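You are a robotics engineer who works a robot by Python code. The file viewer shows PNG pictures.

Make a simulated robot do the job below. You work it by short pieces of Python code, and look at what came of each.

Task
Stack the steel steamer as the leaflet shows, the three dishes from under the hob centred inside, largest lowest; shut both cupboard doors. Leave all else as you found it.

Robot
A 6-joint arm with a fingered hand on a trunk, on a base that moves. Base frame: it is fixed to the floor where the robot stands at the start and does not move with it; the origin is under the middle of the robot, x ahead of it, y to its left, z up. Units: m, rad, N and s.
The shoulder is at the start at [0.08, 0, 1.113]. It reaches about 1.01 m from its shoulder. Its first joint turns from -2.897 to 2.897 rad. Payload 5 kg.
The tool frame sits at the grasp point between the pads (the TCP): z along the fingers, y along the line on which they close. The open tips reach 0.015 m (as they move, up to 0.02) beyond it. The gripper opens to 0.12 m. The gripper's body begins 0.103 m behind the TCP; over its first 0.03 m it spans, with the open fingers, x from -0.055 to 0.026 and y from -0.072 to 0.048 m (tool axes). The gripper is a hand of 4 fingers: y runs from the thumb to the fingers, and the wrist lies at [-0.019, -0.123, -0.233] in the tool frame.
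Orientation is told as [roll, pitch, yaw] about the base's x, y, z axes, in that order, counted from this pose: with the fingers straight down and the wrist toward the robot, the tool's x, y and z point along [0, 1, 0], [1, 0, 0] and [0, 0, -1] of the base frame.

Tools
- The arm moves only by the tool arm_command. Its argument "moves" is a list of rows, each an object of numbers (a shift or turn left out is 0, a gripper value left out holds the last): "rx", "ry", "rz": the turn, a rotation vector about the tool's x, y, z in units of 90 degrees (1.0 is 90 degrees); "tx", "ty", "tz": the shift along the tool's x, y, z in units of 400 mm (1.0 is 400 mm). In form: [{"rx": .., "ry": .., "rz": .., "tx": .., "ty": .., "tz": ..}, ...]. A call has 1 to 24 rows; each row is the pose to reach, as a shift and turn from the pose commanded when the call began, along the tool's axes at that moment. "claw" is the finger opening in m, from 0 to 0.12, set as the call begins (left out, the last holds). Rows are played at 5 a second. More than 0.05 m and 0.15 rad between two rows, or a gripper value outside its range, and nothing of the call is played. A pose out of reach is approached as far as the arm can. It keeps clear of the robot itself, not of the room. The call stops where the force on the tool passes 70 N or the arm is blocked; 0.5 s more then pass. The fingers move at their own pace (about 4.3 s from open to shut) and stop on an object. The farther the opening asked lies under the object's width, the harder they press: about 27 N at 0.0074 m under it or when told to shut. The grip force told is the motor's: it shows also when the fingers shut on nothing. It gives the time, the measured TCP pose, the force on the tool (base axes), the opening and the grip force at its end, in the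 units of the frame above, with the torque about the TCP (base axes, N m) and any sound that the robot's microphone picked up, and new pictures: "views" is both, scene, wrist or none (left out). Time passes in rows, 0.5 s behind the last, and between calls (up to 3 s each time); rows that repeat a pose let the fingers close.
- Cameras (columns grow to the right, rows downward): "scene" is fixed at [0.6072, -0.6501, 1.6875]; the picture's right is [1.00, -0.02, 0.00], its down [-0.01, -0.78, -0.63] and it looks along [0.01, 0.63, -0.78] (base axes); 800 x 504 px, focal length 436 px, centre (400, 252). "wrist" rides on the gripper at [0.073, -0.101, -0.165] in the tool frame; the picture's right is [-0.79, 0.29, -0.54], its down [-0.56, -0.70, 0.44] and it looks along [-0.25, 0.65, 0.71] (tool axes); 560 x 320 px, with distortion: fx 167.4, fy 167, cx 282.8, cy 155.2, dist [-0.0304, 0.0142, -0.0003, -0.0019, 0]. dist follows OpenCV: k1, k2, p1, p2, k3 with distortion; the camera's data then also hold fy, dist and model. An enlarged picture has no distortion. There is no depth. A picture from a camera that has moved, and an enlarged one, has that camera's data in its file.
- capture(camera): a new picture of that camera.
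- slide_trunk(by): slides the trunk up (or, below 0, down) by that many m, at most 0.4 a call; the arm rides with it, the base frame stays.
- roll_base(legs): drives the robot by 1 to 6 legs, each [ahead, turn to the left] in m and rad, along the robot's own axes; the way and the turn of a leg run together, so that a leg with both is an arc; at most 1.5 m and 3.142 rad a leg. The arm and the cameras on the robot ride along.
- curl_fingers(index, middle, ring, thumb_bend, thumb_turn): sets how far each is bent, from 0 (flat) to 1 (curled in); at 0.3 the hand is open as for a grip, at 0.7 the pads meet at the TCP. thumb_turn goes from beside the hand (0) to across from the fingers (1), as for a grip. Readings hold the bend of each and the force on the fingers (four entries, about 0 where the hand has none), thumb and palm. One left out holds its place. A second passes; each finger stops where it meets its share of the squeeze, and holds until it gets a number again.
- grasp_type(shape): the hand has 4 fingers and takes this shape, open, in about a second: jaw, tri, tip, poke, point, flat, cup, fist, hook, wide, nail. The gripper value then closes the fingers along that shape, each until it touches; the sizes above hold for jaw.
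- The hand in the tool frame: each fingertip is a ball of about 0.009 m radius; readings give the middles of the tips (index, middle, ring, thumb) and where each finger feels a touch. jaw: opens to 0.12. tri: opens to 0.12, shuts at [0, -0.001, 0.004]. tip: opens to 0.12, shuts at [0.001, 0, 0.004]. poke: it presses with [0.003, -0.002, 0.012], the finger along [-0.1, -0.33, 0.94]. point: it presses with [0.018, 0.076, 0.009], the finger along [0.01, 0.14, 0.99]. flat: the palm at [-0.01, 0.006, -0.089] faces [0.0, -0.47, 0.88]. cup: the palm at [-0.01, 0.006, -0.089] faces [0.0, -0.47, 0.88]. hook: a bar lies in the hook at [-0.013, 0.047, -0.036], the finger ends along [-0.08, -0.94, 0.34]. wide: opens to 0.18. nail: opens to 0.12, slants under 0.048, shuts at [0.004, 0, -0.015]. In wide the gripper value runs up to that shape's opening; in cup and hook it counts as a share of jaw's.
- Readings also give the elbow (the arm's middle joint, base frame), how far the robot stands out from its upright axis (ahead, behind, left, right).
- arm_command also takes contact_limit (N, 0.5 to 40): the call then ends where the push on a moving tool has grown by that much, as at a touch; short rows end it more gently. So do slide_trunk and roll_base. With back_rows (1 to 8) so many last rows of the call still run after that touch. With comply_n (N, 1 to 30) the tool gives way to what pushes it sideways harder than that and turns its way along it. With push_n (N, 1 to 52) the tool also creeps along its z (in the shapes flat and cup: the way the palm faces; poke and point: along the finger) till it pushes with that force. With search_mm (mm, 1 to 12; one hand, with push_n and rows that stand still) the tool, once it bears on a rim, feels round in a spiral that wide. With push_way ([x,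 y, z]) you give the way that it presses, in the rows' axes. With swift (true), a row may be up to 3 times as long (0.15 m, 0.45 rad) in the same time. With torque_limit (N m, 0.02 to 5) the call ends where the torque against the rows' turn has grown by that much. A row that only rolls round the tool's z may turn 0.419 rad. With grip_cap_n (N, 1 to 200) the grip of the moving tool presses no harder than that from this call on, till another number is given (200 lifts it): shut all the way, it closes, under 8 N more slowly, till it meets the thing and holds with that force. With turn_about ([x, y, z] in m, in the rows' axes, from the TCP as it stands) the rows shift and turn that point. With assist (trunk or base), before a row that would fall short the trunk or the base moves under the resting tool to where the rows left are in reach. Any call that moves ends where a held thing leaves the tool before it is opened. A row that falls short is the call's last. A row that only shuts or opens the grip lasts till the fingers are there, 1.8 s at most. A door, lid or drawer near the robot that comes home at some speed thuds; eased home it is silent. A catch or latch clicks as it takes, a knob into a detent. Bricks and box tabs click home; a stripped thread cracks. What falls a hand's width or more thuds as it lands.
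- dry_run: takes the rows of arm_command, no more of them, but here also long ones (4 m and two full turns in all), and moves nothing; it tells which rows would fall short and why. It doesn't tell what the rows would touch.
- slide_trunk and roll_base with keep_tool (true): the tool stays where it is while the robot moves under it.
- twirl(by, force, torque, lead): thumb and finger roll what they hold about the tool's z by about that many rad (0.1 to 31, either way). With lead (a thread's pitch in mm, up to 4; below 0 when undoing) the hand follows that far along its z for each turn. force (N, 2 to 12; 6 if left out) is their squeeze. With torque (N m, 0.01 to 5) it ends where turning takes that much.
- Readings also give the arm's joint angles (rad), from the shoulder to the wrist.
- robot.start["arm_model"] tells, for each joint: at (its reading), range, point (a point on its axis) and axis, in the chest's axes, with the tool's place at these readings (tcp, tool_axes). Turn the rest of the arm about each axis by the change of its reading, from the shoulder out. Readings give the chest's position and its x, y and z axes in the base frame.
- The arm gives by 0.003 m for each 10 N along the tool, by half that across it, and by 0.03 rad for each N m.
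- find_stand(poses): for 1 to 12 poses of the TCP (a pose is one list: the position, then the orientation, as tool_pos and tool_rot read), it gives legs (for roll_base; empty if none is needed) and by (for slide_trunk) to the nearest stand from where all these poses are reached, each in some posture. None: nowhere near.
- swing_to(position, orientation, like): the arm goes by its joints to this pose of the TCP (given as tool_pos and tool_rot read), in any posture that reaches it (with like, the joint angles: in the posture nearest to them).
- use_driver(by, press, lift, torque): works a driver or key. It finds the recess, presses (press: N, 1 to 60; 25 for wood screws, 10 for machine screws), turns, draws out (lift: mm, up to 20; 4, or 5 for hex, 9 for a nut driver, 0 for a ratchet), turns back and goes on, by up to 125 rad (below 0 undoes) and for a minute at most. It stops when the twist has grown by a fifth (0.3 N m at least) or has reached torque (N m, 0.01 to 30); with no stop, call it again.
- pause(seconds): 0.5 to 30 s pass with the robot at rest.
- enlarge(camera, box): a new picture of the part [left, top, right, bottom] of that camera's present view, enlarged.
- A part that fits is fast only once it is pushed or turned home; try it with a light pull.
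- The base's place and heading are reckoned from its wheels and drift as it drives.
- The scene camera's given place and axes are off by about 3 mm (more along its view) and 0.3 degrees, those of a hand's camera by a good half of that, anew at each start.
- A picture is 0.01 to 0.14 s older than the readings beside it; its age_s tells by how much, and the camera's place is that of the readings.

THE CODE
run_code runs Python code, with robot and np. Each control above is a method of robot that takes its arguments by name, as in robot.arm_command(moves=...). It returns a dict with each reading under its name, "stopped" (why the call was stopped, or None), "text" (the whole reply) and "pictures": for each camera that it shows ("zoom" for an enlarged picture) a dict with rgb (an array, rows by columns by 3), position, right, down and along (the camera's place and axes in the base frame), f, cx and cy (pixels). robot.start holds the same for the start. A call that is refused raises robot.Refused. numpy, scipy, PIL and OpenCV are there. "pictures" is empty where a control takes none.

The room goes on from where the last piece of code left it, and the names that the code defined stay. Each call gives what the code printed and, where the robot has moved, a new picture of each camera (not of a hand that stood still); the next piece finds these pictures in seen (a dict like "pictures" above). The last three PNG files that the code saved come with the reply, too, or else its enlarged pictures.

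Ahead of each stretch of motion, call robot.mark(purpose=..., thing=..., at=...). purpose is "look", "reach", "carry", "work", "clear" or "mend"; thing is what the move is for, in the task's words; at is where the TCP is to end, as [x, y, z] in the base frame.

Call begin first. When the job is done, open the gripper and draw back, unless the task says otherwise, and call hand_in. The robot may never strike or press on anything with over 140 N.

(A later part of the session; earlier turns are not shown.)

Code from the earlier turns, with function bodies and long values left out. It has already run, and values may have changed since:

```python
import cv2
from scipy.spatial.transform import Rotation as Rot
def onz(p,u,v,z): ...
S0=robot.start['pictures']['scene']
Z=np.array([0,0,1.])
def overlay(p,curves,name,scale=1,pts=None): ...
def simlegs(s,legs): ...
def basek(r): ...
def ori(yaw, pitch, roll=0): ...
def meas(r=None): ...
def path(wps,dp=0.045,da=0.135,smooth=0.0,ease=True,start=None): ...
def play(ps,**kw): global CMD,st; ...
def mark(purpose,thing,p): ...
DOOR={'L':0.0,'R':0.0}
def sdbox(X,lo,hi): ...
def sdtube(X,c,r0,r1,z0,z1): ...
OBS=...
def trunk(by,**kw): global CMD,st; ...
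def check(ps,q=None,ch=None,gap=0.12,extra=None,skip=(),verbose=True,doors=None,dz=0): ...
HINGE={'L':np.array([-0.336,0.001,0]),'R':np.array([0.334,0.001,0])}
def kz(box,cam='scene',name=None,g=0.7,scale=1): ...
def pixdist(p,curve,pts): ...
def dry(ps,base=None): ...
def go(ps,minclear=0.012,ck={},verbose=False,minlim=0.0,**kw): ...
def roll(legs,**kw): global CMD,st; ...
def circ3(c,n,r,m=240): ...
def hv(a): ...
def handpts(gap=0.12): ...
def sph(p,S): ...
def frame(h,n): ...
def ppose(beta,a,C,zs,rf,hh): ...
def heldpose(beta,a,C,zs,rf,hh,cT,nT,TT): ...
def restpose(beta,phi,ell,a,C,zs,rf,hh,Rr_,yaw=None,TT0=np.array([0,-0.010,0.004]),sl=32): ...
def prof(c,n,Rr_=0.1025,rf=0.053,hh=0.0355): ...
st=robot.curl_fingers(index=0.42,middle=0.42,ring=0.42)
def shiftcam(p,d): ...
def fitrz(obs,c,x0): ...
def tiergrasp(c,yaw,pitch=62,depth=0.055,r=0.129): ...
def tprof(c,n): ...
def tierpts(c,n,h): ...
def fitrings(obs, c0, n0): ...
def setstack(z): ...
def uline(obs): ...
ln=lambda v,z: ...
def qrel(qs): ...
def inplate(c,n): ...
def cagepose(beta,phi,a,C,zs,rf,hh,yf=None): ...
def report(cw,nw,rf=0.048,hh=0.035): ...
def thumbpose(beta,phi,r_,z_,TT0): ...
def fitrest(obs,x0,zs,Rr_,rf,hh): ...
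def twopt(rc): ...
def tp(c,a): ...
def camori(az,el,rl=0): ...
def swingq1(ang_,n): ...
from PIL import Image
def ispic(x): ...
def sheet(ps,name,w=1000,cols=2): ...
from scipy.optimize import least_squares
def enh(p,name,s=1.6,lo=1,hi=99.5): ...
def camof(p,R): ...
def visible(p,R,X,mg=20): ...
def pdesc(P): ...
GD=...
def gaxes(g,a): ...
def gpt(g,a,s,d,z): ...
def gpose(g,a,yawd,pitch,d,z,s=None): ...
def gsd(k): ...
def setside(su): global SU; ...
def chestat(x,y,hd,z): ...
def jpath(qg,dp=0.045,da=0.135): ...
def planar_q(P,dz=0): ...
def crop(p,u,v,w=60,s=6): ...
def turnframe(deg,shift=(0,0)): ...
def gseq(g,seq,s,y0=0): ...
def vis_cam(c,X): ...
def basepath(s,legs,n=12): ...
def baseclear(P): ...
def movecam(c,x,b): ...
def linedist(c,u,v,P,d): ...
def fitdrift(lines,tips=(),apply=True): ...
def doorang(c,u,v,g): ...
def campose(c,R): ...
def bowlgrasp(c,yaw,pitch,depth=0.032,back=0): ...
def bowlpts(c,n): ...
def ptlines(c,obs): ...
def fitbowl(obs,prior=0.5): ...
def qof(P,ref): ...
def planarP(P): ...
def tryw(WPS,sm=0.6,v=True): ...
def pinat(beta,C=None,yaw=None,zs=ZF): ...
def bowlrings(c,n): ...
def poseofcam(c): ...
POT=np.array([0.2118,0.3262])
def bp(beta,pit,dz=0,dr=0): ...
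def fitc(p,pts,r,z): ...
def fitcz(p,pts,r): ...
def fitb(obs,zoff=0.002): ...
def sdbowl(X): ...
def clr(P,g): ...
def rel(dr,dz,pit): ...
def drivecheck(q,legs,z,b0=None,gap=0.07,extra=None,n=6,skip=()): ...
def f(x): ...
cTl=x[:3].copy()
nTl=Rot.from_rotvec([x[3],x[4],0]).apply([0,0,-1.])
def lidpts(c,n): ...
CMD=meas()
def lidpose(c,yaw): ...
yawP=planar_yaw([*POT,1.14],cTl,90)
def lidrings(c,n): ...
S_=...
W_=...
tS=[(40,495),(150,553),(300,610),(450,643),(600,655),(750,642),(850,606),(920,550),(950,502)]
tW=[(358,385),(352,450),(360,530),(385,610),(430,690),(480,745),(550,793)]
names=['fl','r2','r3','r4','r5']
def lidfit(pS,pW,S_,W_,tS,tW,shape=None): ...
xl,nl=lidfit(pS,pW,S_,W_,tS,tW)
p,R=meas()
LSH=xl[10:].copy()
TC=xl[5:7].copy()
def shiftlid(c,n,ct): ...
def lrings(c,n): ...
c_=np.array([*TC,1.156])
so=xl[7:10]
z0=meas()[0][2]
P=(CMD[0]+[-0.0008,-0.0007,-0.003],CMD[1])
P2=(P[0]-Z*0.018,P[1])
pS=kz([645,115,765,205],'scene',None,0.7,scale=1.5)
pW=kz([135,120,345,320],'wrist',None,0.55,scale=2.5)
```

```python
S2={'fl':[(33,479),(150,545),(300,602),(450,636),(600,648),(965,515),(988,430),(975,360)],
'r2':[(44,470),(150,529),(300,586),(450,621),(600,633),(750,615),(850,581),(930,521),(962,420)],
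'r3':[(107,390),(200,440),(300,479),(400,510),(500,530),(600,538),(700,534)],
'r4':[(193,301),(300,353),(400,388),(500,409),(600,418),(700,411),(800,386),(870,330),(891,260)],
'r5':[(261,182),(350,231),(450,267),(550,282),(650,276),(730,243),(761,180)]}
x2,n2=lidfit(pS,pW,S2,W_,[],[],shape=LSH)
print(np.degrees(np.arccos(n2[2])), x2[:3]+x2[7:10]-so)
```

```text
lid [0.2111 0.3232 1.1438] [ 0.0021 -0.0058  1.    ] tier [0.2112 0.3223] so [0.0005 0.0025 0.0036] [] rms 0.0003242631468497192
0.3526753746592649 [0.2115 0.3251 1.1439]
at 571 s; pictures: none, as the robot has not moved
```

```python
GD['L']=dict(H=HINGE['L'].copy(),n=90,sg=-1,L=0.333);GD['R']=dict(H=HINGE['R'].copy(),n=90,sg=1,L=0.333)
POT=TC.copy();setstack(1.144)
OBS['lid']=lambda X:np.minimum.reduce([sdtube(X,POT,-1,0.12,1.1,1.162),sdtube(X,POT,-1,0.09,1.1,1.18),sdtube(X,POT,-1,0.05,1.1,1.192),sdtube(X,POT,-1,0.02,1.21,1.222)])
CG=0.014
def hp2(g=CG):
    H=handpts(g);y=g/2+0.009
    return np.vstack([H,[[0.008,y-0.002,0.0105,0.007],[-0.014,y-0.002,0.0115,0.007],[-0.036,y-0.002,0.0065,0.007],[0,-y+0.004,0.009,0.007]]])
def pushpose(k,a,yaw,pit,s=0.28,z=0.695,gap=0.0):
    g=GD[k];e,n=gaxes(g,a);R=ori(yaw,pit);H=hp2();p0=gpt(g,a,s,0,z)-R@[-0.014,0.005,0.008]
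    def dist(d):
        Y=H[:,:3]@R.T+p0-n*d-g['H'];return sdbox(np.c_[Y@e,Y@n,Y[:,2]],[0,0,0.11],[g['L'],0.019,0.721])-H[:,3]
    d=0.15
    for i in range(40): d-=dist(d).min()
    return (p0-n*(d+gap),R),int(dist(d).argmin())
SW={'Rr':[(84,72,62,0.28),(70,74,61,0.275),(55,77,59,0.265),(40,80,57,0.25),(25,83,55,0.235),(12,85,53,0.225),(6,86,52,0.22)],
    'R':[(89,82,52,0.28),(75,82,50,0.28),(60,83,48,0.28),(45,84,46,0.28),(30,85,45,0.28),(15,86,45,0.28),(5,86,45,0.28)],
    'L':[(92,102,55,0.28),(75,100,53,0.28),(60,99,51,0.28),(45,98,49,0.28),(30,97,47,0.28),(15,96,45,0.28),(5,95,45,0.28)]}
b=basek(st);b2=simlegs(b,[(-0.10,0)]);print(b,b2)
ch2=chestat(b2[0],b2[1],np.degrees(b2[2]),1.13)
D0=dict(DOOR)
for k in('Rr','R','L'):
    ps=[];ids=[]
    for a,y_,pt,s_ in SW[k]+[(0,)+SW[k][-1][1:]]:
        P,i=pushpose(k,a,y_,pt,s_);ps.append(P);ids.append(i)
    print(k,ids);check(ps,ch=ch2,gap=CG,skip=('door'+k,));DOOR[k]=0
DOOR.update(D0)
```

```text
[-0.0011 -0.5654  1.5373] [-0.0044 -0.6654  1.5373]
Rr [55, 10, 15, 15, 15, 91, 26, 26]
0 [ 0.662 -0.286  0.7  ] [ 1.4   0.66  1.07  1.04 -1.24 -1.22] lim 0.77 step 1.22 doorR 0.177 cabR 0.219
1 [ 0.592 -0.273  0.7  ] [ 1.37  0.48  1.37  1.02 -1.3  -1.12] lim 0.71 step 0.30 doorR 0.156 cabR 0.208
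2 [ 0.531 -0.241  0.699] [ 1.3   0.36  1.53  1.04 -1.3  -1.08] lim 0.71 step 0.16 doorR 0.104 cabR 0.193
3 [ 0.485 -0.19   0.699] [ 1.2   0.31  1.59  1.05 -1.24 -1.06] lim 0.77 step 0.10 doorR 0.058 top 0.144
4 [ 0.455 -0.13   0.699] [ 1.08  0.32  1.56  1.06 -1.15 -1.06] lim 0.80 step 0.12 doorR 0.038 top 0.085
5 [ 0.442 -0.076  0.698] [ 0.99  0.36  1.46  1.08 -1.07 -1.1 ] lim 0.75 step 0.09 doorR 0.025 top 0.032
6 [ 0.441 -0.052  0.698] [ 0.96  0.4   1.4   1.11 -1.03 -1.13] lim 0.77 step 0.07 top 0.010 doorR 0.017
7 [ 0.437 -0.029  0.698] [ 0.92  0.42  1.35  1.1  -0.99 -1.13] lim 0.78 step 0.04 top -0.008 doorR 0.010
R [55, 15, 15, 15, 91, 91, 91, 28]
0 [ 0.346 -0.286  0.698] [ 1.36 -0.08  2.01  1.21 -1.38 -1.13] lim 0.55 step 1.35 top 0.243 doorRr 0.256
1 [ 0.277 -0.285  0.698] [ 1.33 -0.25  2.15  1.23 -1.32 -1.16] lim 0.42 step 0.18 self 0.224 top 0.242
2 [ 0.206 -0.264  0.698] [ 1.18 -0.41  2.24  1.24 -1.17 -1.21] lim 0.27 step 0.16 self 0.205 top 0.223
3 [ 0.142 -0.225  0.697] [ 0.86 -0.51  2.27  1.19 -0.86 -1.18] lim -0.17 step 0.32 top 0.185 self 0.224
4 [ 0.09  -0.17   0.697] [ 0.47 -0.48  2.24  0.92 -0.52 -0.91] lim -0.20 step 0.40 top 0.130 rail 0.191
5 [ 0.055 -0.101  0.697] [ 0.21 -0.34  2.15  0.45 -0.41 -0.44] lim -0.06 step 0.48 top 0.063 rail 0.121
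6 [ 0.042 -0.05   0.697] [ 0.13 -0.22  2.05  0.23 -0.41 -0.22] lim 0.06 step 0.22 top 0.014 rail 0.071
7 [ 0.039 -0.025  0.697] [ 0.11 -0.16  2.    0.17 -0.41 -0.17] lim 0.12 step 0.06 top -0.004 rail 0.045
L [47, 45, 45, 45, 45, 93, 28, 28]
0 [-0.387 -0.289  0.699] [-1.38 -0.1   2.08 -1.1  -1.33  1.04] lim 0.49 step 1.62 top 0.239 cabL 0.253
1 [-0.306 -0.289  0.698] [-1.34 -0.29  2.22 -1.14 -1.28  1.09] lim 0.35 step 0.19 self 0.208 top 0.240
2 [-0.236 -0.268  0.698] [-1.17 -0.45  2.3  -1.13 -1.1   1.12] lim 0.22 step 0.18 self 0.196 top 0.221
3 [-0.171 -0.229  0.698] [-0.82 -0.54  2.32 -1.02 -0.76  1.02] lim -0.21 step 0.36 top 0.183 self 0.221
4 [-0.119 -0.172  0.697] [-0.41 -0.49  2.27 -0.6  -0.46  0.6 ] lim -0.21 step 0.42 top 0.128 doorR 0.167
5 [-0.084 -0.101  0.697] [-0.19 -0.34  2.15 -0.13 -0.38  0.13] lim -0.06 step 0.48 top 0.061 doorR 0.090
6 [-0.072 -0.051  0.697] [-0.13 -0.22  2.05 -0.03 -0.4   0.03] lim 0.06 step 0.12 top 0.013 doorR 0.044
7 [-0.069 -0.027  0.697] [-0.12 -0.16  2.    0.01 -0.41 -0.01] lim 0.12 step 0.06 top -0.005 doorR 0.029
at 571 s; pictures: none, as the robot has not moved
```

```python
SW={'Rr':[(84,72,66,0.28,0.692),(70,75,65,0.27,0.692),(55,79,63,0.255,0.69),(40,83,59,0.235,0.687),(25,88,54,0.215,0.683),(12,92,49,0.20,0.679),(6,94,46,0.195,0.677)],
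    'R':[(89,82,62,0.28,0.692),(75,82,66,0.28,0.692),(60,83,67,0.28,0.692),(45,84,64,0.28,0.69),(30,85,58,0.28,0.686),(15,86,50,0.28,0.681),(6,86,46,0.28,0.677)],
    'L':[(92,102,68,0.28,0.692),(75,100,69,0.28,0.692),(60,99,68,0.28,0.692),(45,98,65,0.28,0.69),(30,97,59,0.28,0.686),(15,96,51,0.28,0.681),(6,95,46,0.28,0.677)]}
b2=simlegs(b,[(-0.13,0)]);print(b,b2)
ch2=chestat(b2[0],b2[1],np.degrees(b2[2]),1.13)
for k in('Rr','R','L'):
    ps=[];ids=[]
    for w_ in SW[k]+[(0,)+SW[k][-1][1:]]:
        P,i=pushpose(k,*w_);ps.append(P);ids.append(i)
    print(k,ids);check(ps,ch=ch2,gap=CG,skip=('door'+k,));DOOR[k]=0
DOOR.update(D0)
# retreat pose: after rolling back 0.13 and lowering the trunk to 1.13 it lies above the outer side of the right-hand door
Ppre=pushpose('Rr',*SW['Rr'][0],gap=0.03)[0];dzT=st['chest position'][2]-1.13
RET=(Ppre[0]+hv(np.degrees(b[2]))*0.13+Z*(dzT+0.12)+[-0.04,0.02,0],ori(62,68));print(pdesc(RET))
p0,R0_=meas()
W=[(p0+Z*0.03,ori(yawP,87)),(p0+Z*0.055-hv(yawP)*0.02,ori(yawP,82)),(p0+Z*0.05-hv(yawP)*0.13+[0.05,0,0],ori(yawP-3,76)),(np.array([0.38,0.03,1.2]),ori(66,70)),RET]
psR=path(W,dp=0.046,smooth=0.5);check(psR,gap=0.062);print(dry(psR))
```

```text
[-0.0011 -0.5654  1.5373] [-0.0054 -0.6953  1.5373]
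Rr [55, 10, 9, 15, 15, 26, 26, 26]
0 [ 0.662 -0.285  0.697] [ 1.33  0.7   1.04  0.95 -1.22 -1.15] lim 0.79 step 1.15 doorR 0.186 cabR 0.217
1 [ 0.594 -0.269  0.697] [ 1.29  0.54  1.32  0.94 -1.29 -1.07] lim 0.72 step 0.28 doorR 0.162 cabR 0.200
2 [ 0.537 -0.233  0.695] [ 1.22  0.44  1.44  0.96 -1.29 -1.05] lim 0.72 step 0.13 doorR 0.113 cabR 0.180
3 [ 0.496 -0.181  0.691] [ 1.14  0.41  1.45  1.02 -1.22 -1.09] lim 0.79 step 0.09 doorR 0.071 top 0.133
4 [ 0.473 -0.122  0.687] [ 1.05  0.44  1.31  1.15 -1.14 -1.21] lim 0.86 step 0.13 doorR 0.051 top 0.078
5 [ 0.467 -0.072  0.682] [ 1.    0.53  1.09  1.31 -1.09 -1.4 ] lim 0.92 step 0.22 top 0.036 doorR 0.038
6 [ 0.467 -0.05   0.679] [ 0.98  0.59  0.94  1.41 -1.08 -1.53] lim 0.90 step 0.15 top 0.022 doorR 0.031
7 [ 0.464 -0.03   0.679] [ 0.95  0.62  0.88  1.43 -1.05 -1.55] lim 0.85 step 0.06 top 0.010 doorR 0.024
R [54, 10, 9, 9, 15, 91, 26, 26]
0 [ 0.346 -0.286  0.697] [ 1.22 -0.01  2.06  0.97 -1.41 -0.94] lim 0.51 step 1.28 top 0.234 doorRr 0.251
1 [ 0.278 -0.284  0.697] [ 1.11 -0.13  2.23  0.84 -1.41 -0.83] lim 0.33 step 0.18 top 0.229 doorRr 0.251
2 [ 0.208 -0.264  0.697] [ 0.92 -0.24  2.35  0.72 -1.32 -0.72] lim 0.11 step 0.19 top 0.208 doorRr 0.254
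3 [ 0.144 -0.226  0.695] [ 0.65 -0.33  2.36  0.58 -1.09 -0.58] lim -0.03 step 0.27 top 0.173 rail 0.236
4 [ 0.091 -0.17   0.69 ] [ 0.37 -0.33  2.28  0.41 -0.81 -0.41] lim -0.05 step 0.28 top 0.122 rail 0.184
5 [ 0.055 -0.101  0.684] [ 0.18 -0.24  2.1   0.29 -0.53 -0.28] lim 0.04 step 0.28 top 0.062 rail 0.119
6 [ 0.043 -0.056  0.679] [ 0.12 -0.16  1.96  0.22 -0.4  -0.21] lim 0.12 step 0.14 top 0.027 rail 0.076
7 [ 0.039 -0.027  0.679] [ 0.1  -0.09  1.9   0.16 -0.39 -0.15] lim 0.19 step 0.07 top 0.009 rail 0.047
L [47, 42, 42, 42, 42, 42, 26, 26]
0 [-0.386 -0.288  0.698] [-1.21  0.    2.12 -0.79 -1.42  0.79] lim 0.45 step 1.45 top 0.228 cabL 0.244
1 [-0.308 -0.288  0.698] [-1.11 -0.15  2.29 -0.74 -1.41  0.73] lim 0.28 step 0.17 top 0.227 cabL 0.245
2 [-0.24  -0.269  0.698] [-0.92 -0.27  2.38 -0.64 -1.28  0.65] lim 0.09 step 0.18 top 0.209 cabL 0.244
3 [-0.177 -0.233  0.695] [-0.65 -0.35  2.39 -0.48 -1.06  0.48] lim -0.06 step 0.28 top 0.175 rail 0.239
4 [-0.123 -0.177  0.69 ] [-0.36 -0.34  2.3  -0.26 -0.8   0.26] lim -0.06 step 0.29 top 0.126 doorR 0.168
5 [-0.085 -0.105  0.684] [-0.17 -0.25  2.11 -0.06 -0.54  0.06] lim 0.03 step 0.26 top 0.063 doorR 0.091
6 [-0.073 -0.058  0.679] [-0.13 -0.17  1.97 -0.01 -0.39  0.01] lim 0.11 step 0.15 top 0.027 doorR 0.048
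7 [-0.069 -0.029  0.679] [-0.11 -0.1   1.9   0.03 -0.39 -0.03] lim 0.18 step 0.07 top 0.009 doorR 0.029
(array([ 0.6565, -0.1385,  1.0586]), 'yaw 62.0 pitch 22.0', 'x', array([-0.88,  0.47,  0.  ]))
0 [0.201 0.316 1.232] [ 0.24  1.25  0.99  0.01 -1.54 -0.  ] lim 0.47 step 0.12 lid 0.003 hood 0.030
1 [0.201 0.284 1.259] [ 0.25  1.15  1.29  0.   -1.64 -0.  ] lim 0.37 step 0.30 hood 0.017 lid 0.029
2 [0.209 0.24  1.26 ] [ 0.28  1.04  1.53  0.01 -1.72 -0.01] lim 0.28 step 0.24 hood 0.025 lid 0.039
3 [0.223 0.198 1.256] [ 0.32  0.95  1.72  0.02 -1.79 -0.01] lim 0.22 step 0.19 hood 0.038 lid 0.069
4 [0.249 0.164 1.246] [ 0.38  0.89  1.83  0.06 -1.81 -0.03] lim 0.20 step 0.11 hood 0.065 lid 0.073
5 [0.28  0.133 1.236] [ 0.46  0.84  1.9   0.11 -1.81 -0.05] lim 0.19 step 0.08 lid 0.086 pot 0.095
6 [0.31  0.102 1.225] [ 0.54  0.79  1.97  0.16 -1.81 -0.08] lim 0.20 step 0.08 lid 0.107 pot 0.109
7 [0.34  0.071 1.214] [ 0.62  0.74  2.01  0.22 -1.79 -0.1 ] lim 0.21 step 0.08 pot 0.129 lid 0.139
8 [0.371 0.04  1.203] [ 0.71  0.7   2.04  0.28 -1.77 -0.13] lim 0.24 step 0.09 pot 0.157 lid 0.175
9 [0.405 0.015 1.187] [ 0.79  0.66  2.03  0.34 -1.73 -0.17] lim 0.28 step 0.09 pot 0.189 lid 0.211
10 [ 0.44  -0.006  1.17 ] [ 0.88  0.64  1.99  0.4  -1.67 -0.23] lim 0.33 step 0.08 pot 0.224 lid 0.248
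11 [ 0.475 -0.028  1.152] [ 0.95  0.62  1.94  0.45 -1.62 -0.29] lim 0.39 step 0.08 pot 0.262 hood 0.284
12 [ 0.51  -0.049  1.134] [ 1.02  0.62  1.87  0.5  -1.57 -0.35] lim 0.44 step 0.07 doorR 0.290 pot 0.302
13 [ 0.545 -0.07   1.116] [ 1.09  0.62  1.79  0.55 -1.51 -0.43] lim 0.49 step 0.08 doorR 0.290 top 0.292
14 [ 0.579 -0.092  1.098] [ 1.15  0.63  1.69  0.6  -1.46 -0.5 ] lim 0.55 step 0.09 top 0.282 doorR 0.293
15 [ 0.614 -0.113  1.08 ] [ 1.21  0.65  1.58  0.64 -1.41 -0.58] lim 0.60 step 0.11 top 0.274 doorR 0.299
16 [ 0.642 -0.13   1.066] [ 1.25  0.68  1.48  0.68 -1.36 -0.65] lim 0.65 step 0.10 top 0.269 doorR 0.307
17 [ 0.656 -0.138  1.059] [ 1.27  0.69  1.43  0.69 -1.34 -0.69] lim 0.67 step 0.05 top 0.264 doorRr 0.310
every row is in reach
at 571 s; pictures: scene, wrist
```

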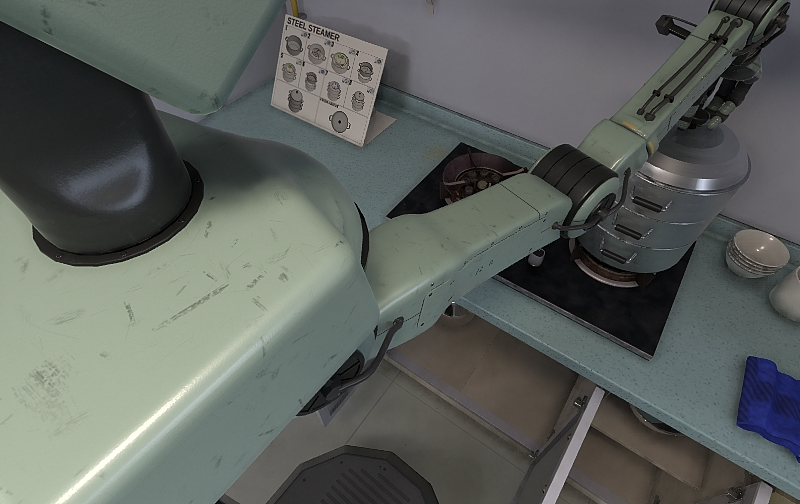

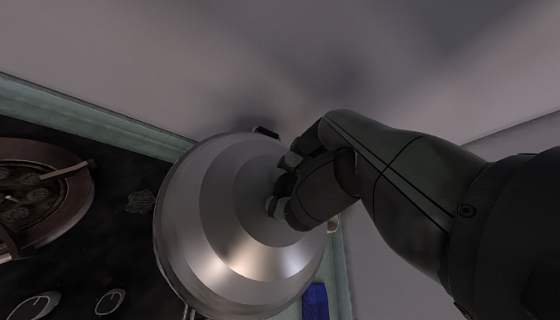

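```python
dzT=st['chest position'][2]-1.11
RET=(Ppre[0]+hv(np.degrees(b[2]))*0.13+Z*(dzT+0.11)+[-0.03,0.02,0],ori(64,68))
A_=[(p0+Z*0.008,R0_),(p0+Z*0.022,ori(yawP,89.5)),(p0+Z*0.038-hv(yawP)*0.004,ori(yawP,86.5))]
W=[(p0+Z*0.052-hv(yawP)*0.03,ori(yawP,82)),(p0+Z*0.05-hv(yawP)*0.13+[0.05,0,0],ori(yawP-3,76)),(np.array([0.38,0.03,1.2]),ori(66,70)),RET]
psR=A_+path(W,dp=0.046,smooth=0.5,start=A_[-1]);o=check(psR[:6],gap=0.064)
mark('clear','steamer lid',RET[0])
play([CMD],claw=0.064)
print(st['finger_gap'],st['finger forces'])
assert st['finger_gap']>0.057 and max(st['finger forces'])<1
go(psR,ck=dict(gap=0.064),minclear=0.004)
pS=kz([565,85,785,290],'scene','a.png',0.8,scale=1.5)
```

```text
0 [0.202 0.321 1.216] [ 0.24  1.28  0.87  0.02 -1.51 -0.  ] lim 0.50 step 0.01 lid 0.006 hood 0.040
1 [0.202 0.321 1.23 ] [ 0.24  1.3   0.87  0.   -1.52 -0.  ] lim 0.49 step 0.02 lid 0.007 hood 0.027
2 [0.201 0.317 1.246] [ 0.24  1.27  0.98  0.   -1.54 -0.  ] lim 0.46 step 0.11 lid 0.015 hood 0.017
3 [0.199 0.294 1.254] [ 0.24  1.18  1.2   0.   -1.62 -0.  ] lim 0.39 step 0.22 hood 0.017 lid 0.023
4 [0.205 0.249 1.258] [ 0.27  1.06  1.48  0.01 -1.71 -0.01] lim 0.30 step 0.28 hood 0.023 lid 0.034
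5 [0.218 0.206 1.256] [ 0.31  0.97  1.69  0.02 -1.78 -0.01] lim 0.23 step 0.20 hood 0.034 lid 0.062
t 572.6 stop: None | p [0.2012 0.321  1.2079] err mm [-0.9  0.   0.4] deg [-0.45 -0.35 -0.23] F [0.3 0.9 0.6] T [ 0.01 -0.01  0.01] gap 0.0633 grip 0.1 ff [0.0, 0.5, 0.0, 0.0, 0.1, 0.0] q [0.236, 1.279, 0.0, 0.857, 0.007, -1.492, -0.002] chest z 1.3709
   > mean force: [0.22, -0.14, -0.04]
   > touch: [-, [-0.0093, 0.0409, 0.0147], -, -]
   > joints allow a turn about the tool's z of: [0.873, -0.524]
0.0633 [0.0, 0.5, 0.0, 0.0, 0.1, 0.0]
rows 20 clear 0.006 lim 0.19 step 0.28 every row is in reach
t 577.4 stop: None | p [ 0.6655 -0.14    1.0715] err mm [-1.  -1.5  2.9] deg [-0.42 -0.09 -0.21] F [-0.5  0.3  0.2] T [-0.03  0.03 -0.01] gap 0.0637 grip 0.1 ff [0.1, 0.1, 0.0, 0.1, 0.0, 0.1] q [1.278, 0.744, 0.0, 1.384, 0.716, -1.365, -0.716] chest z 1.3709
   > joints allow a turn about the tool's z of: [2.967, -1.047]
at 577 s; pictures: scene, wrist, a.png
```

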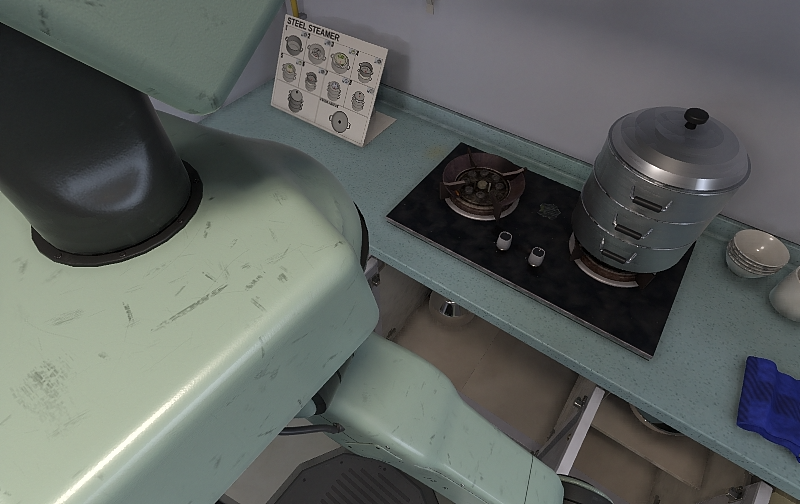

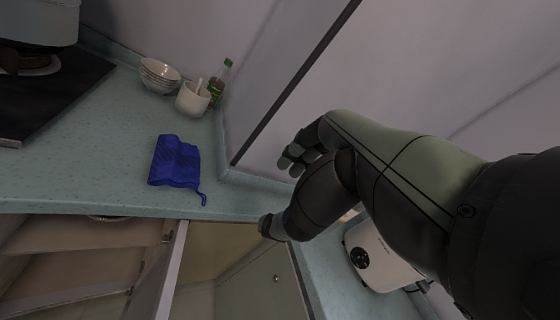

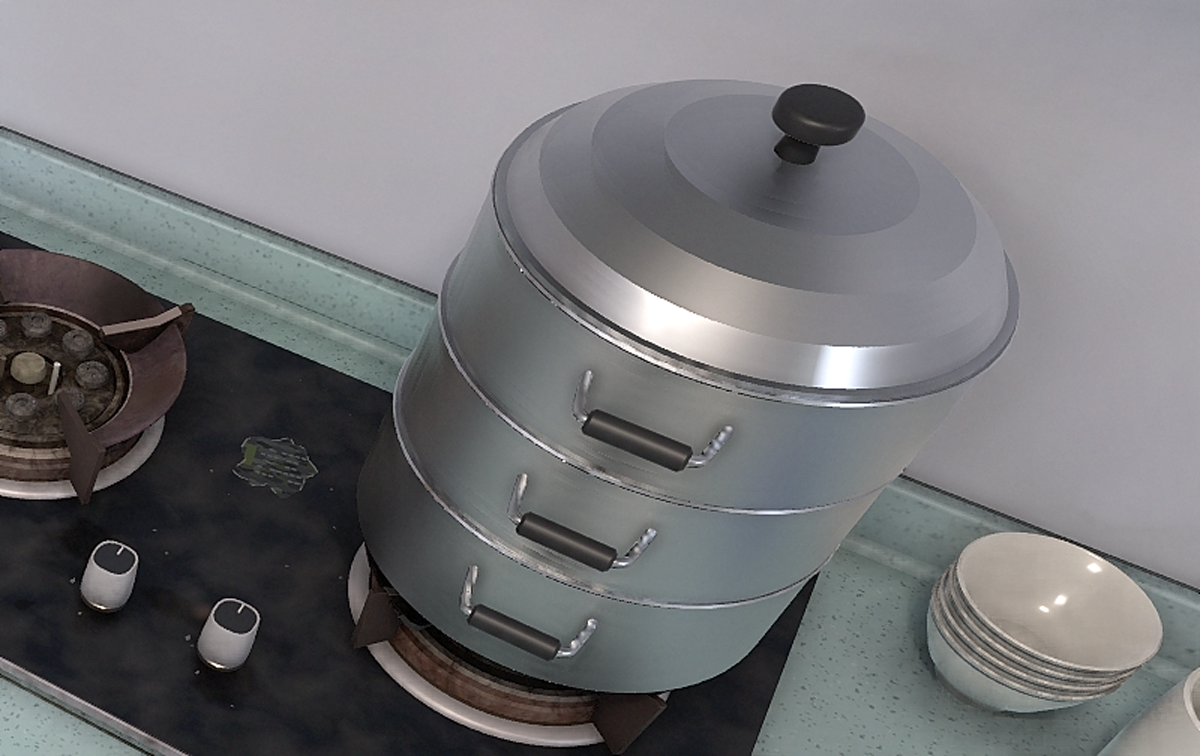

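```python
mark('reach','right-hand cupboard door',Ppre[0])
roll([(-0.13,0)])
trunk(1.11-st['chest position'][2])
CMD=meas()
pW=kz([0,60,400,320],'wrist',None,0.6,scale=2)
def dline(k,a=None):
    g=GD[k];a=DOOR[k] if a is None else a;return np.array([gpt(g,a,s_,d_,0.721) for s_,d_ in((0,0),(g['L']*0.8,0),(g['L']*0.8,0.019),(0,0.019))])
overlay(pW,[dline('Rr'),np.array([[u,-0.016,0.80] for u in np.linspace(0.4,0.9,10)])],'a.png')
```

```text
t 579.1 stop: None | p [ 0.6626 -0.2718  1.0718] err mm [0. 0. 0.] deg [0. 0. 0.] F [-0.2 -0.7 -0.4] T [ 0.04 -0.   -0.02] gap 0.0637 grip 0.1 ff [0.0, 0.1, 0.0, 0.0, 0.0, 0.0] q [1.278, 0.744, 0.0, 1.382, 0.714, -1.363, -0.716] chest z 1.3702
base [-0.0039 -0.6968] 88.07900900175558
t 582.6 stop: None | p [ 0.6624 -0.2682  0.8123] err mm [-0.2  3.6  1.6] deg [0. 0. 0.] F [ 0.2  0.2 -0.1] T [-0.   -0.01  0.02] gap 0.0637 grip 0.0 ff [0.0, 0.0, 0.0, 0.0, 0.1, 0.0] q [1.278, 0.747, 0.0, 1.382, 0.714, -1.365, -0.714] chest z 1.1091
at 583 s; pictures: scene, wrist, a.png
```

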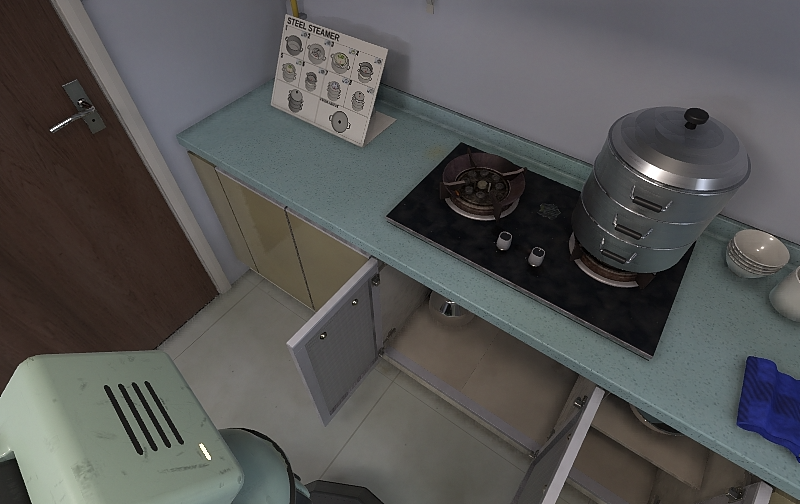

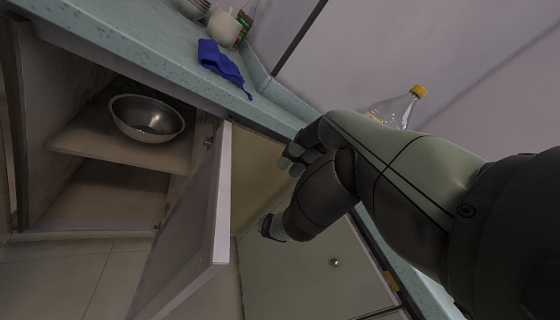

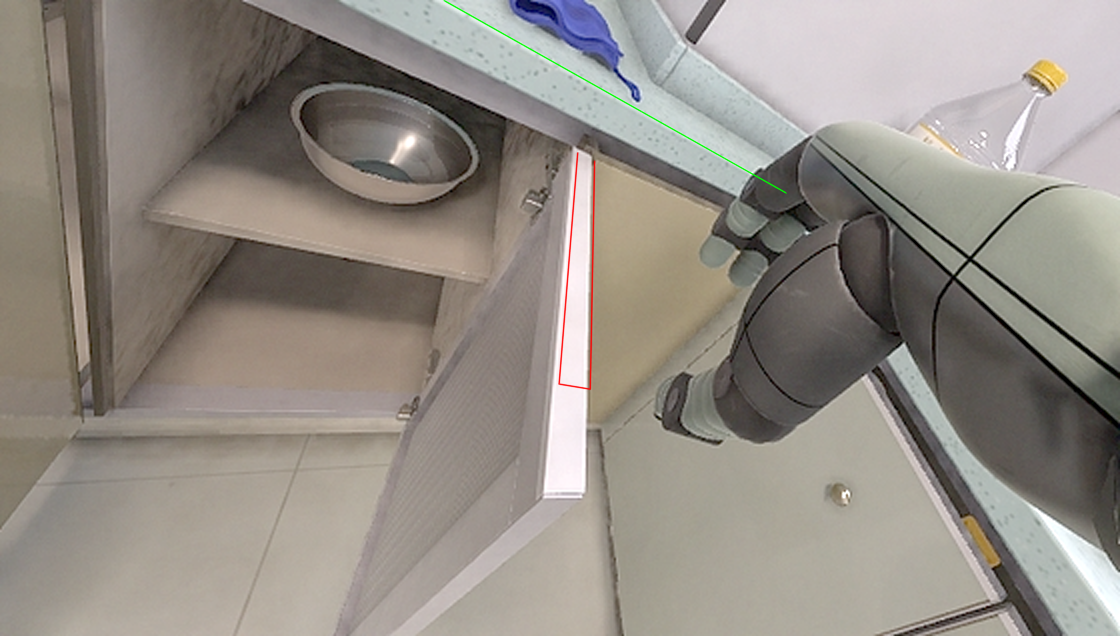

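```python
def sweep(k,a_end=6,da=5.5):
    T_=np.array(SW[k],float);a0=T_[0,0];A=[a0];stp=[2.5,4]
    while A[-1]>a_end+1e-6:
        d=stp.pop(0) if stp else min(da,max(2.0,(A[-1]-a_end)*0.35));A.append(max(a_end,A[-1]-d))
    return A,[pushpose(k,a,*[np.interp(a,T_[::-1,0],T_[::-1,j]) for j in(1,2,3,4)])[0] for a in A]
A,sw=sweep('Rr');print(np.round(A,1))
Pp=pushpose('Rr',*SW['Rr'][0],gap=0.025)[0]
ap=path([(Pp[0]+Z*0.05,Pp[1]),Pp,pushpose('Rr',*SW['Rr'][0],gap=0.008)[0]],dp=0.028,smooth=0.4,ease=False)
check(ap,gap=0.055);check(sw,gap=CG,skip=('doorRr',));print(dry(ap+sw))
```

```text
[84.  81.5 77.5 72.  66.5 61.  55.5 50.  44.5 39.  33.5 28.  22.5 17.  13.2 10.6  8.6  6.6  6. ]
0 [ 0.671 -0.275  0.789] [ 1.3   0.76  1.28  0.79 -1.33 -0.83] lim 0.67 step 0.12 doorRr 0.044 doorR 0.185
1 [ 0.68  -0.283  0.765] [ 1.33  0.78  1.16  0.86 -1.31 -0.96] lim 0.70 step 0.13 doorRr 0.030 doorR 0.193
2 [ 0.687 -0.287  0.74 ] [ 1.35  0.79  1.04  0.92 -1.28 -1.07] lim 0.73 step 0.11 doorRr 0.027 doorR 0.199
3 [ 0.687 -0.288  0.714] [ 1.35  0.79  0.98  0.94 -1.24 -1.13] lim 0.76 step 0.06 doorRr 0.025 doorR 0.198
4 [ 0.67  -0.286  0.697] [ 1.34  0.73  1.04  0.94 -1.24 -1.13] lim 0.77 step 0.06 doorRr 0.009 doorR 0.185
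0 [ 0.662 -0.285  0.697] [ 1.34  0.7   1.09  0.93 -1.25 -1.1 ] lim 0.76 step 0.39 doorR 0.181 cabR 0.217
1 [ 0.648 -0.283  0.697] [ 1.33  0.66  1.16  0.93 -1.27 -1.08] lim 0.74 step 0.07 doorR 0.175 cabR 0.214
2 [ 0.627 -0.279  0.697] [ 1.32  0.62  1.24  0.92 -1.29 -1.06] lim 0.72 step 0.09 doorR 0.168 cabR 0.210
3 [ 0.603 -0.272  0.697] [ 1.3   0.56  1.33  0.92 -1.31 -1.03] lim 0.69 step 0.09 doorR 0.160 cabR 0.203
4 [ 0.58  -0.262  0.697] [ 1.28  0.52  1.4   0.93 -1.32 -1.02] lim 0.68 step 0.07 doorR 0.152 cabR 0.195
5 [ 0.558 -0.249  0.696] [ 1.26  0.49  1.45  0.94 -1.32 -1.01] lim 0.68 step 0.05 doorR 0.133 cabR 0.188
6 [ 0.539 -0.234  0.695] [ 1.23  0.46  1.48  0.95 -1.32 -1.  ] lim 0.69 step 0.04 doorR 0.115 cabR 0.181
7 [ 0.522 -0.217  0.694] [ 1.2   0.44  1.5   0.97 -1.3  -1.01] lim 0.71 step 0.03 doorR 0.097 top 0.166
8 [ 0.507 -0.197  0.692] [ 1.16  0.42  1.5   0.99 -1.27 -1.02] lim 0.73 step 0.03 doorR 0.081 top 0.148
9 [ 0.494 -0.177  0.691] [ 1.13  0.42  1.48  1.01 -1.24 -1.04] lim 0.76 step 0.03 doorR 0.069 top 0.129
10 [ 0.484 -0.156  0.689] [ 1.1   0.42  1.45  1.05 -1.21 -1.08] lim 0.79 step 0.04 doorR 0.060 top 0.109
11 [ 0.476 -0.134  0.687] [ 1.07  0.44  1.4   1.1  -1.18 -1.13] lim 0.82 step 0.05 doorR 0.053 top 0.089
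12 [ 0.471 -0.112  0.686] [ 1.04  0.46  1.33  1.15 -1.15 -1.19] lim 0.85 step 0.07 doorR 0.048 top 0.069
13 [ 0.468 -0.09   0.684] [ 1.02  0.49  1.25  1.21 -1.12 -1.26] lim 0.88 step 0.08 doorR 0.042 top 0.051
14 [ 0.467 -0.076  0.682] [ 1.    0.52  1.18  1.26 -1.11 -1.31] lim 0.90 step 0.07 doorR 0.035 top 0.039
15 [ 0.467 -0.067  0.681] [ 0.99  0.54  1.13  1.3  -1.1  -1.36] lim 0.91 step 0.05 doorR 0.031 top 0.032
16 [ 0.467 -0.06   0.68 ] [ 0.99  0.56  1.08  1.33 -1.1  -1.4 ] lim 0.91 step 0.05 top 0.027 doorR 0.028
17 [ 0.467 -0.053  0.68 ] [ 0.98  0.58  1.03  1.37 -1.09 -1.44] lim 0.91 step 0.05 top 0.023 doorR 0.026
18 [ 0.467 -0.05   0.679] [ 0.98  0.59  1.01  1.38 -1.09 -1.46] lim 0.92 step 0.02 top 0.022 doorR 0.025
every row is in reach
at 583 s; pictures: scene, wrist
```

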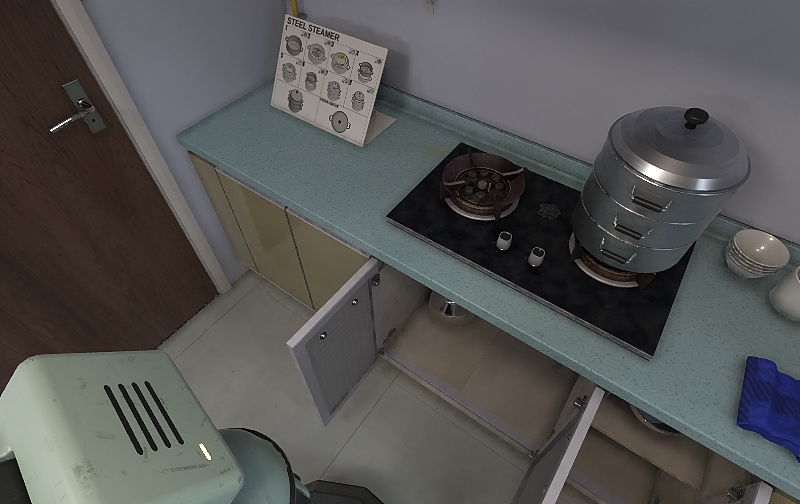

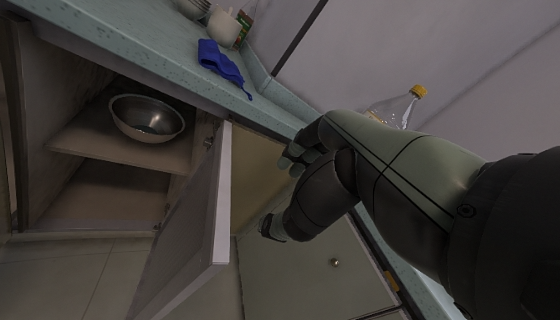

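```python
mark('reach','right-hand cupboard door',sw[0][0])
play(ap+sw[:1],claw=CG)
End=pushpose('Rr',0,*SW['Rr'][-1][1:])[0]
mark('work','right-hand cupboard door',End[0])
play(sw[1:])
pS=kz([560,370,800,504],'scene','a.png',0.7,scale=1.5)
pW=kz([0,20,400,320],'wrist','b.png',0.6,scale=2)
```

```text
t 584.2 stop: None | p [ 0.6602 -0.2867  0.6984] err mm [-2.1 -1.4  1.1] deg [-0.19 -0.05 -0.12] F [-0.4 -0.1 -0.7] T [ 0.03 -0.01 -0.01] gap 0.014 grip 0.2 ff [0.0, 0.0, 0.0, 0.0, 0.3, 0.0] q [1.337, 0.695, 0.0, 1.105, 0.923, -1.251, -1.098] chest z 1.1096
   > joints allow a turn about the tool's z of: [2.967, -0.524]
t 588.1 stop: None | p [ 0.4645 -0.0531  0.6785] err mm [-2.3 -2.9 -0.8] deg [ 0.01 -0.12  0.2 ] F [-0.2  0.7 -0.3] T [0.02 0.03 0.01] gap 0.0132 grip 0.1 ff [0.0, 0.1, 0.1, 0.0, 0.0, 0.1] q [0.983, 0.583, 0.0, 1.011, 1.382, -1.098, -1.466] chest z 1.1096
   > joints allow a turn about the tool's z of: [3.84, -0.698]
   > heard: click
at 588 s; pictures: scene, wrist, a.png, b.png
```

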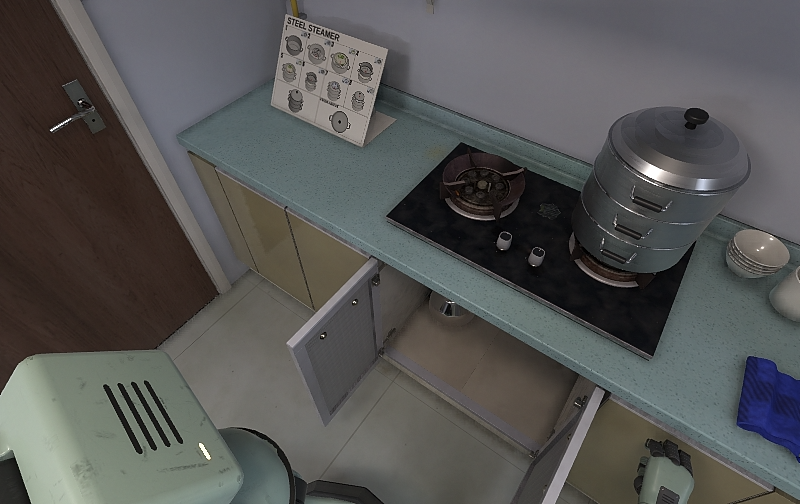

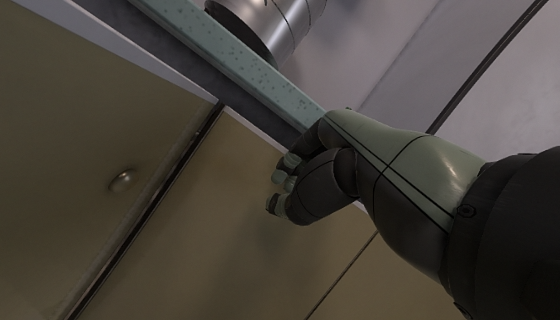

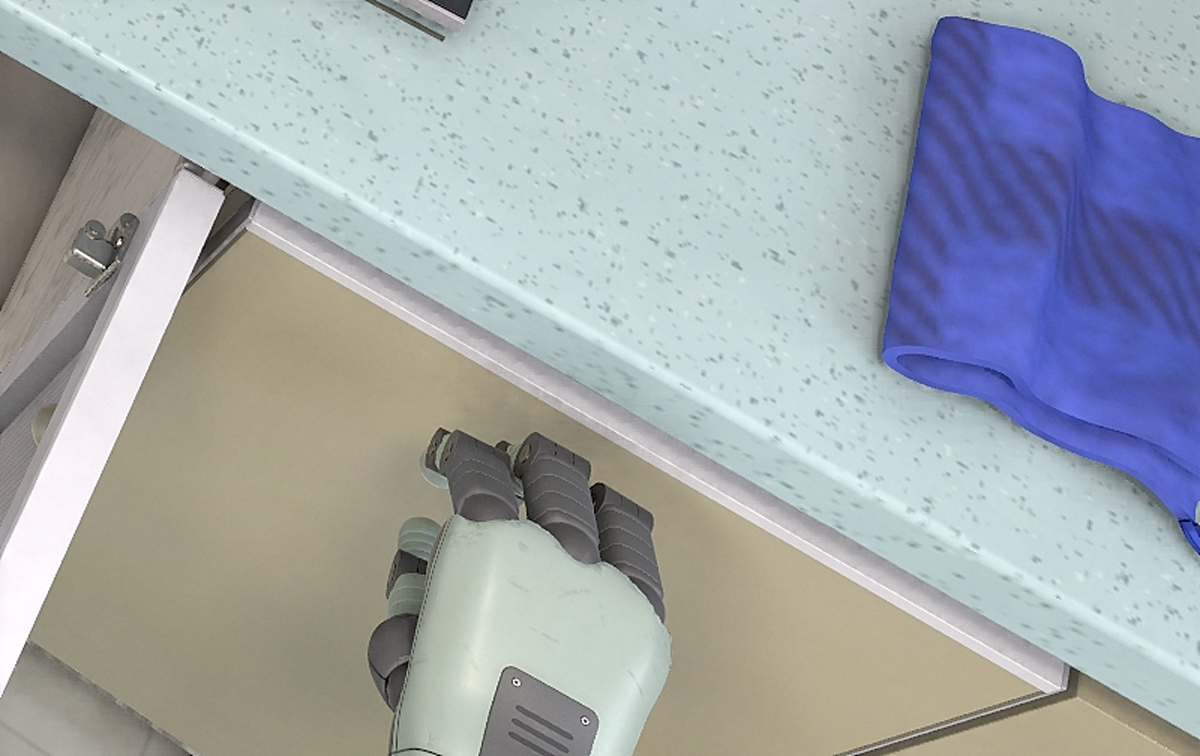

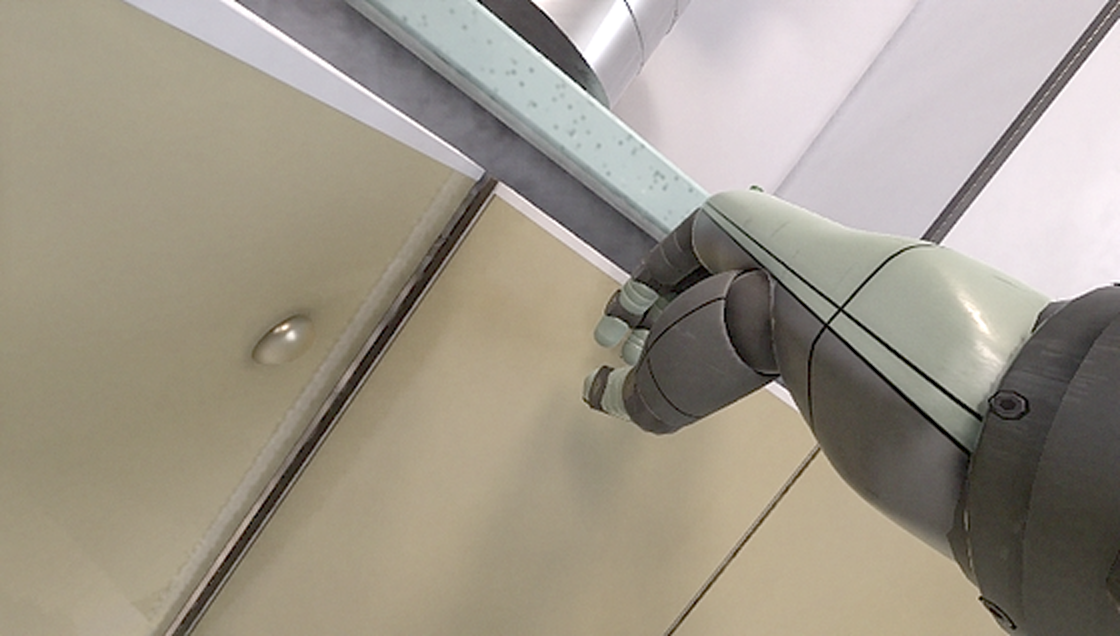

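```python
print(onz(pS,248,222,0.721),onz(pS,1062,689,0.721))
cur=robot.capture(camera='scene')['pictures']['scene']['rgb']
im=np.vstack([cv2.resize(np.array(x)[370:504,560:800],None,fx=4,fy=4,interpolation=cv2.INTER_CUBIC) for x in(S0['rgb'],cur)]);Image.fromarray(im).save('a.png')
DOOR['Rr']=0
SW['R']=[(89,84,60,0.25,0.690),(75,82,65,0.245,0.692),(60,83,67,0.24,0.692),(45,84,65,0.235,0.69),(30,85,60,0.235,0.686),(15,86,52,0.24,0.681),(6,86,48,0.245,0.677)]
A,sw=sweep('R')
Pp=pushpose('R',*SW['R'][0],gap=0.035)[0]
ap=path([Pp,pushpose('R',*SW['R'][0],gap=0.008)[0]],dp=0.04,smooth=0.4)
check(ap,gap=CG);check(sw,gap=CG,skip=('doorR',));print(dry(ap+sw))
```

```text
[ 0.346  -0.0016  0.721 ] [0.6707 0.0004 0.721 ]
0 [ 0.459 -0.069  0.681] [ 0.99  0.52  1.14  1.32 -1.11 -1.38] lim 0.90 step 0.12 doorR 0.029 top 0.034
1 [ 0.446 -0.102  0.683] [ 1.02  0.43  1.33  1.24 -1.15 -1.25] lim 0.84 step 0.19 doorR 0.028 top 0.063
2 [ 0.432 -0.136  0.686] [ 1.05  0.35  1.49  1.17 -1.19 -1.16] lim 0.78 step 0.16 doorR 0.019 top 0.093
3 [ 0.419 -0.169  0.688] [ 1.09  0.28  1.63  1.11 -1.25 -1.08] lim 0.76 step 0.14 doorR 0.021 top 0.124
4 [ 0.405 -0.203  0.69 ] [ 1.13  0.21  1.76  1.06 -1.3  -1.02] lim 0.70 step 0.13 doorR 0.042 top 0.156
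5 [ 0.391 -0.236  0.693] [ 1.17  0.15  1.87  1.02 -1.36 -0.97] lim 0.64 step 0.12 doorR 0.039 top 0.187
6 [ 0.37  -0.255  0.694] [ 1.18  0.09  1.97  1.   -1.39 -0.93] lim 0.60 step 0.10 doorR 0.020 top 0.205
7 [ 0.356 -0.257  0.694] [ 1.17  0.06  2.01  0.99 -1.39 -0.92] lim 0.55 step 0.04 doorR 0.006 top 0.207
0 [ 0.348 -0.256  0.694] [ 1.17  0.04  2.03  0.98 -1.39 -0.91] lim 0.53 step 1.02 top 0.206 doorRr 0.222
1 [ 0.335 -0.256  0.695] [ 1.15  0.02  2.07  0.95 -1.39 -0.88] lim 0.49 step 0.04 top 0.206 doorRr 0.222
2 [ 0.318 -0.255  0.696] [ 1.11 -0.01  2.13  0.9  -1.39 -0.84] lim 0.44 step 0.05 top 0.203 doorRr 0.220
3 [ 0.295 -0.252  0.697] [ 1.06 -0.05  2.19  0.83 -1.39 -0.77] lim 0.37 step 0.07 top 0.198 doorRr 0.218
4 [ 0.272 -0.246  0.697] [ 1.   -0.08  2.24  0.77 -1.38 -0.72] lim 0.32 step 0.06 top 0.192 doorRr 0.217
5 [ 0.251 -0.239  0.697] [ 0.94 -0.1   2.27  0.73 -1.36 -0.68] lim 0.26 step 0.06 top 0.185 doorRr 0.216
6 [ 0.23  -0.23   0.697] [ 0.87 -0.12  2.3   0.67 -1.35 -0.63] lim 0.22 step 0.07 top 0.175 doorRr 0.215
7 [ 0.209 -0.219  0.697] [ 0.8  -0.15  2.32  0.63 -1.3  -0.6 ] lim 0.18 step 0.07 top 0.164 doorRr 0.213
8 [ 0.19  -0.206  0.696] [ 0.73 -0.16  2.32  0.59 -1.25 -0.56] lim 0.15 step 0.07 top 0.152 doorRr 0.211
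9 [ 0.172 -0.192  0.695] [ 0.65 -0.18  2.32  0.55 -1.19 -0.52] lim 0.12 step 0.08 top 0.138 rail 0.201
10 [ 0.154 -0.176  0.693] [ 0.58 -0.19  2.3   0.51 -1.11 -0.49] lim 0.09 step 0.08 top 0.124 rail 0.187
11 [ 0.138 -0.158  0.691] [ 0.5  -0.19  2.28  0.48 -1.02 -0.45] lim 0.09 step 0.08 top 0.108 rail 0.171
12 [ 0.123 -0.139  0.689] [ 0.44 -0.19  2.24  0.45 -0.93 -0.42] lim 0.09 step 0.09 top 0.091 rail 0.153
13 [ 0.108 -0.119  0.687] [ 0.37 -0.19  2.19  0.42 -0.83 -0.41] lim 0.09 step 0.11 top 0.074 rail 0.134
14 [ 0.096 -0.097  0.685] [ 0.32 -0.17  2.13  0.41 -0.72 -0.39] lim 0.11 step 0.10 top 0.056 rail 0.113
15 [ 0.089 -0.082  0.683] [ 0.28 -0.16  2.09  0.39 -0.66 -0.38] lim 0.12 step 0.06 top 0.044 rail 0.099
16 [ 0.085 -0.072  0.682] [ 0.26 -0.14  2.06  0.38 -0.62 -0.37] lim 0.14 step 0.04 top 0.037 rail 0.090
17 [ 0.082 -0.064  0.681] [ 0.25 -0.13  2.04  0.37 -0.58 -0.36] lim 0.15 step 0.03 top 0.031 rail 0.082
18 [ 0.079 -0.055  0.68 ] [ 0.23 -0.12  2.01  0.36 -0.55 -0.35] lim 0.16 step 0.03 top 0.025 rail 0.074
19 [ 0.078 -0.053  0.68 ] [ 0.23 -0.12  2.01  0.36 -0.54 -0.35] lim 0.16 step 0.01 top 0.024 rail 0.072
every row is in reach
at 588 s; pictures: scene, wrist, a.png
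```

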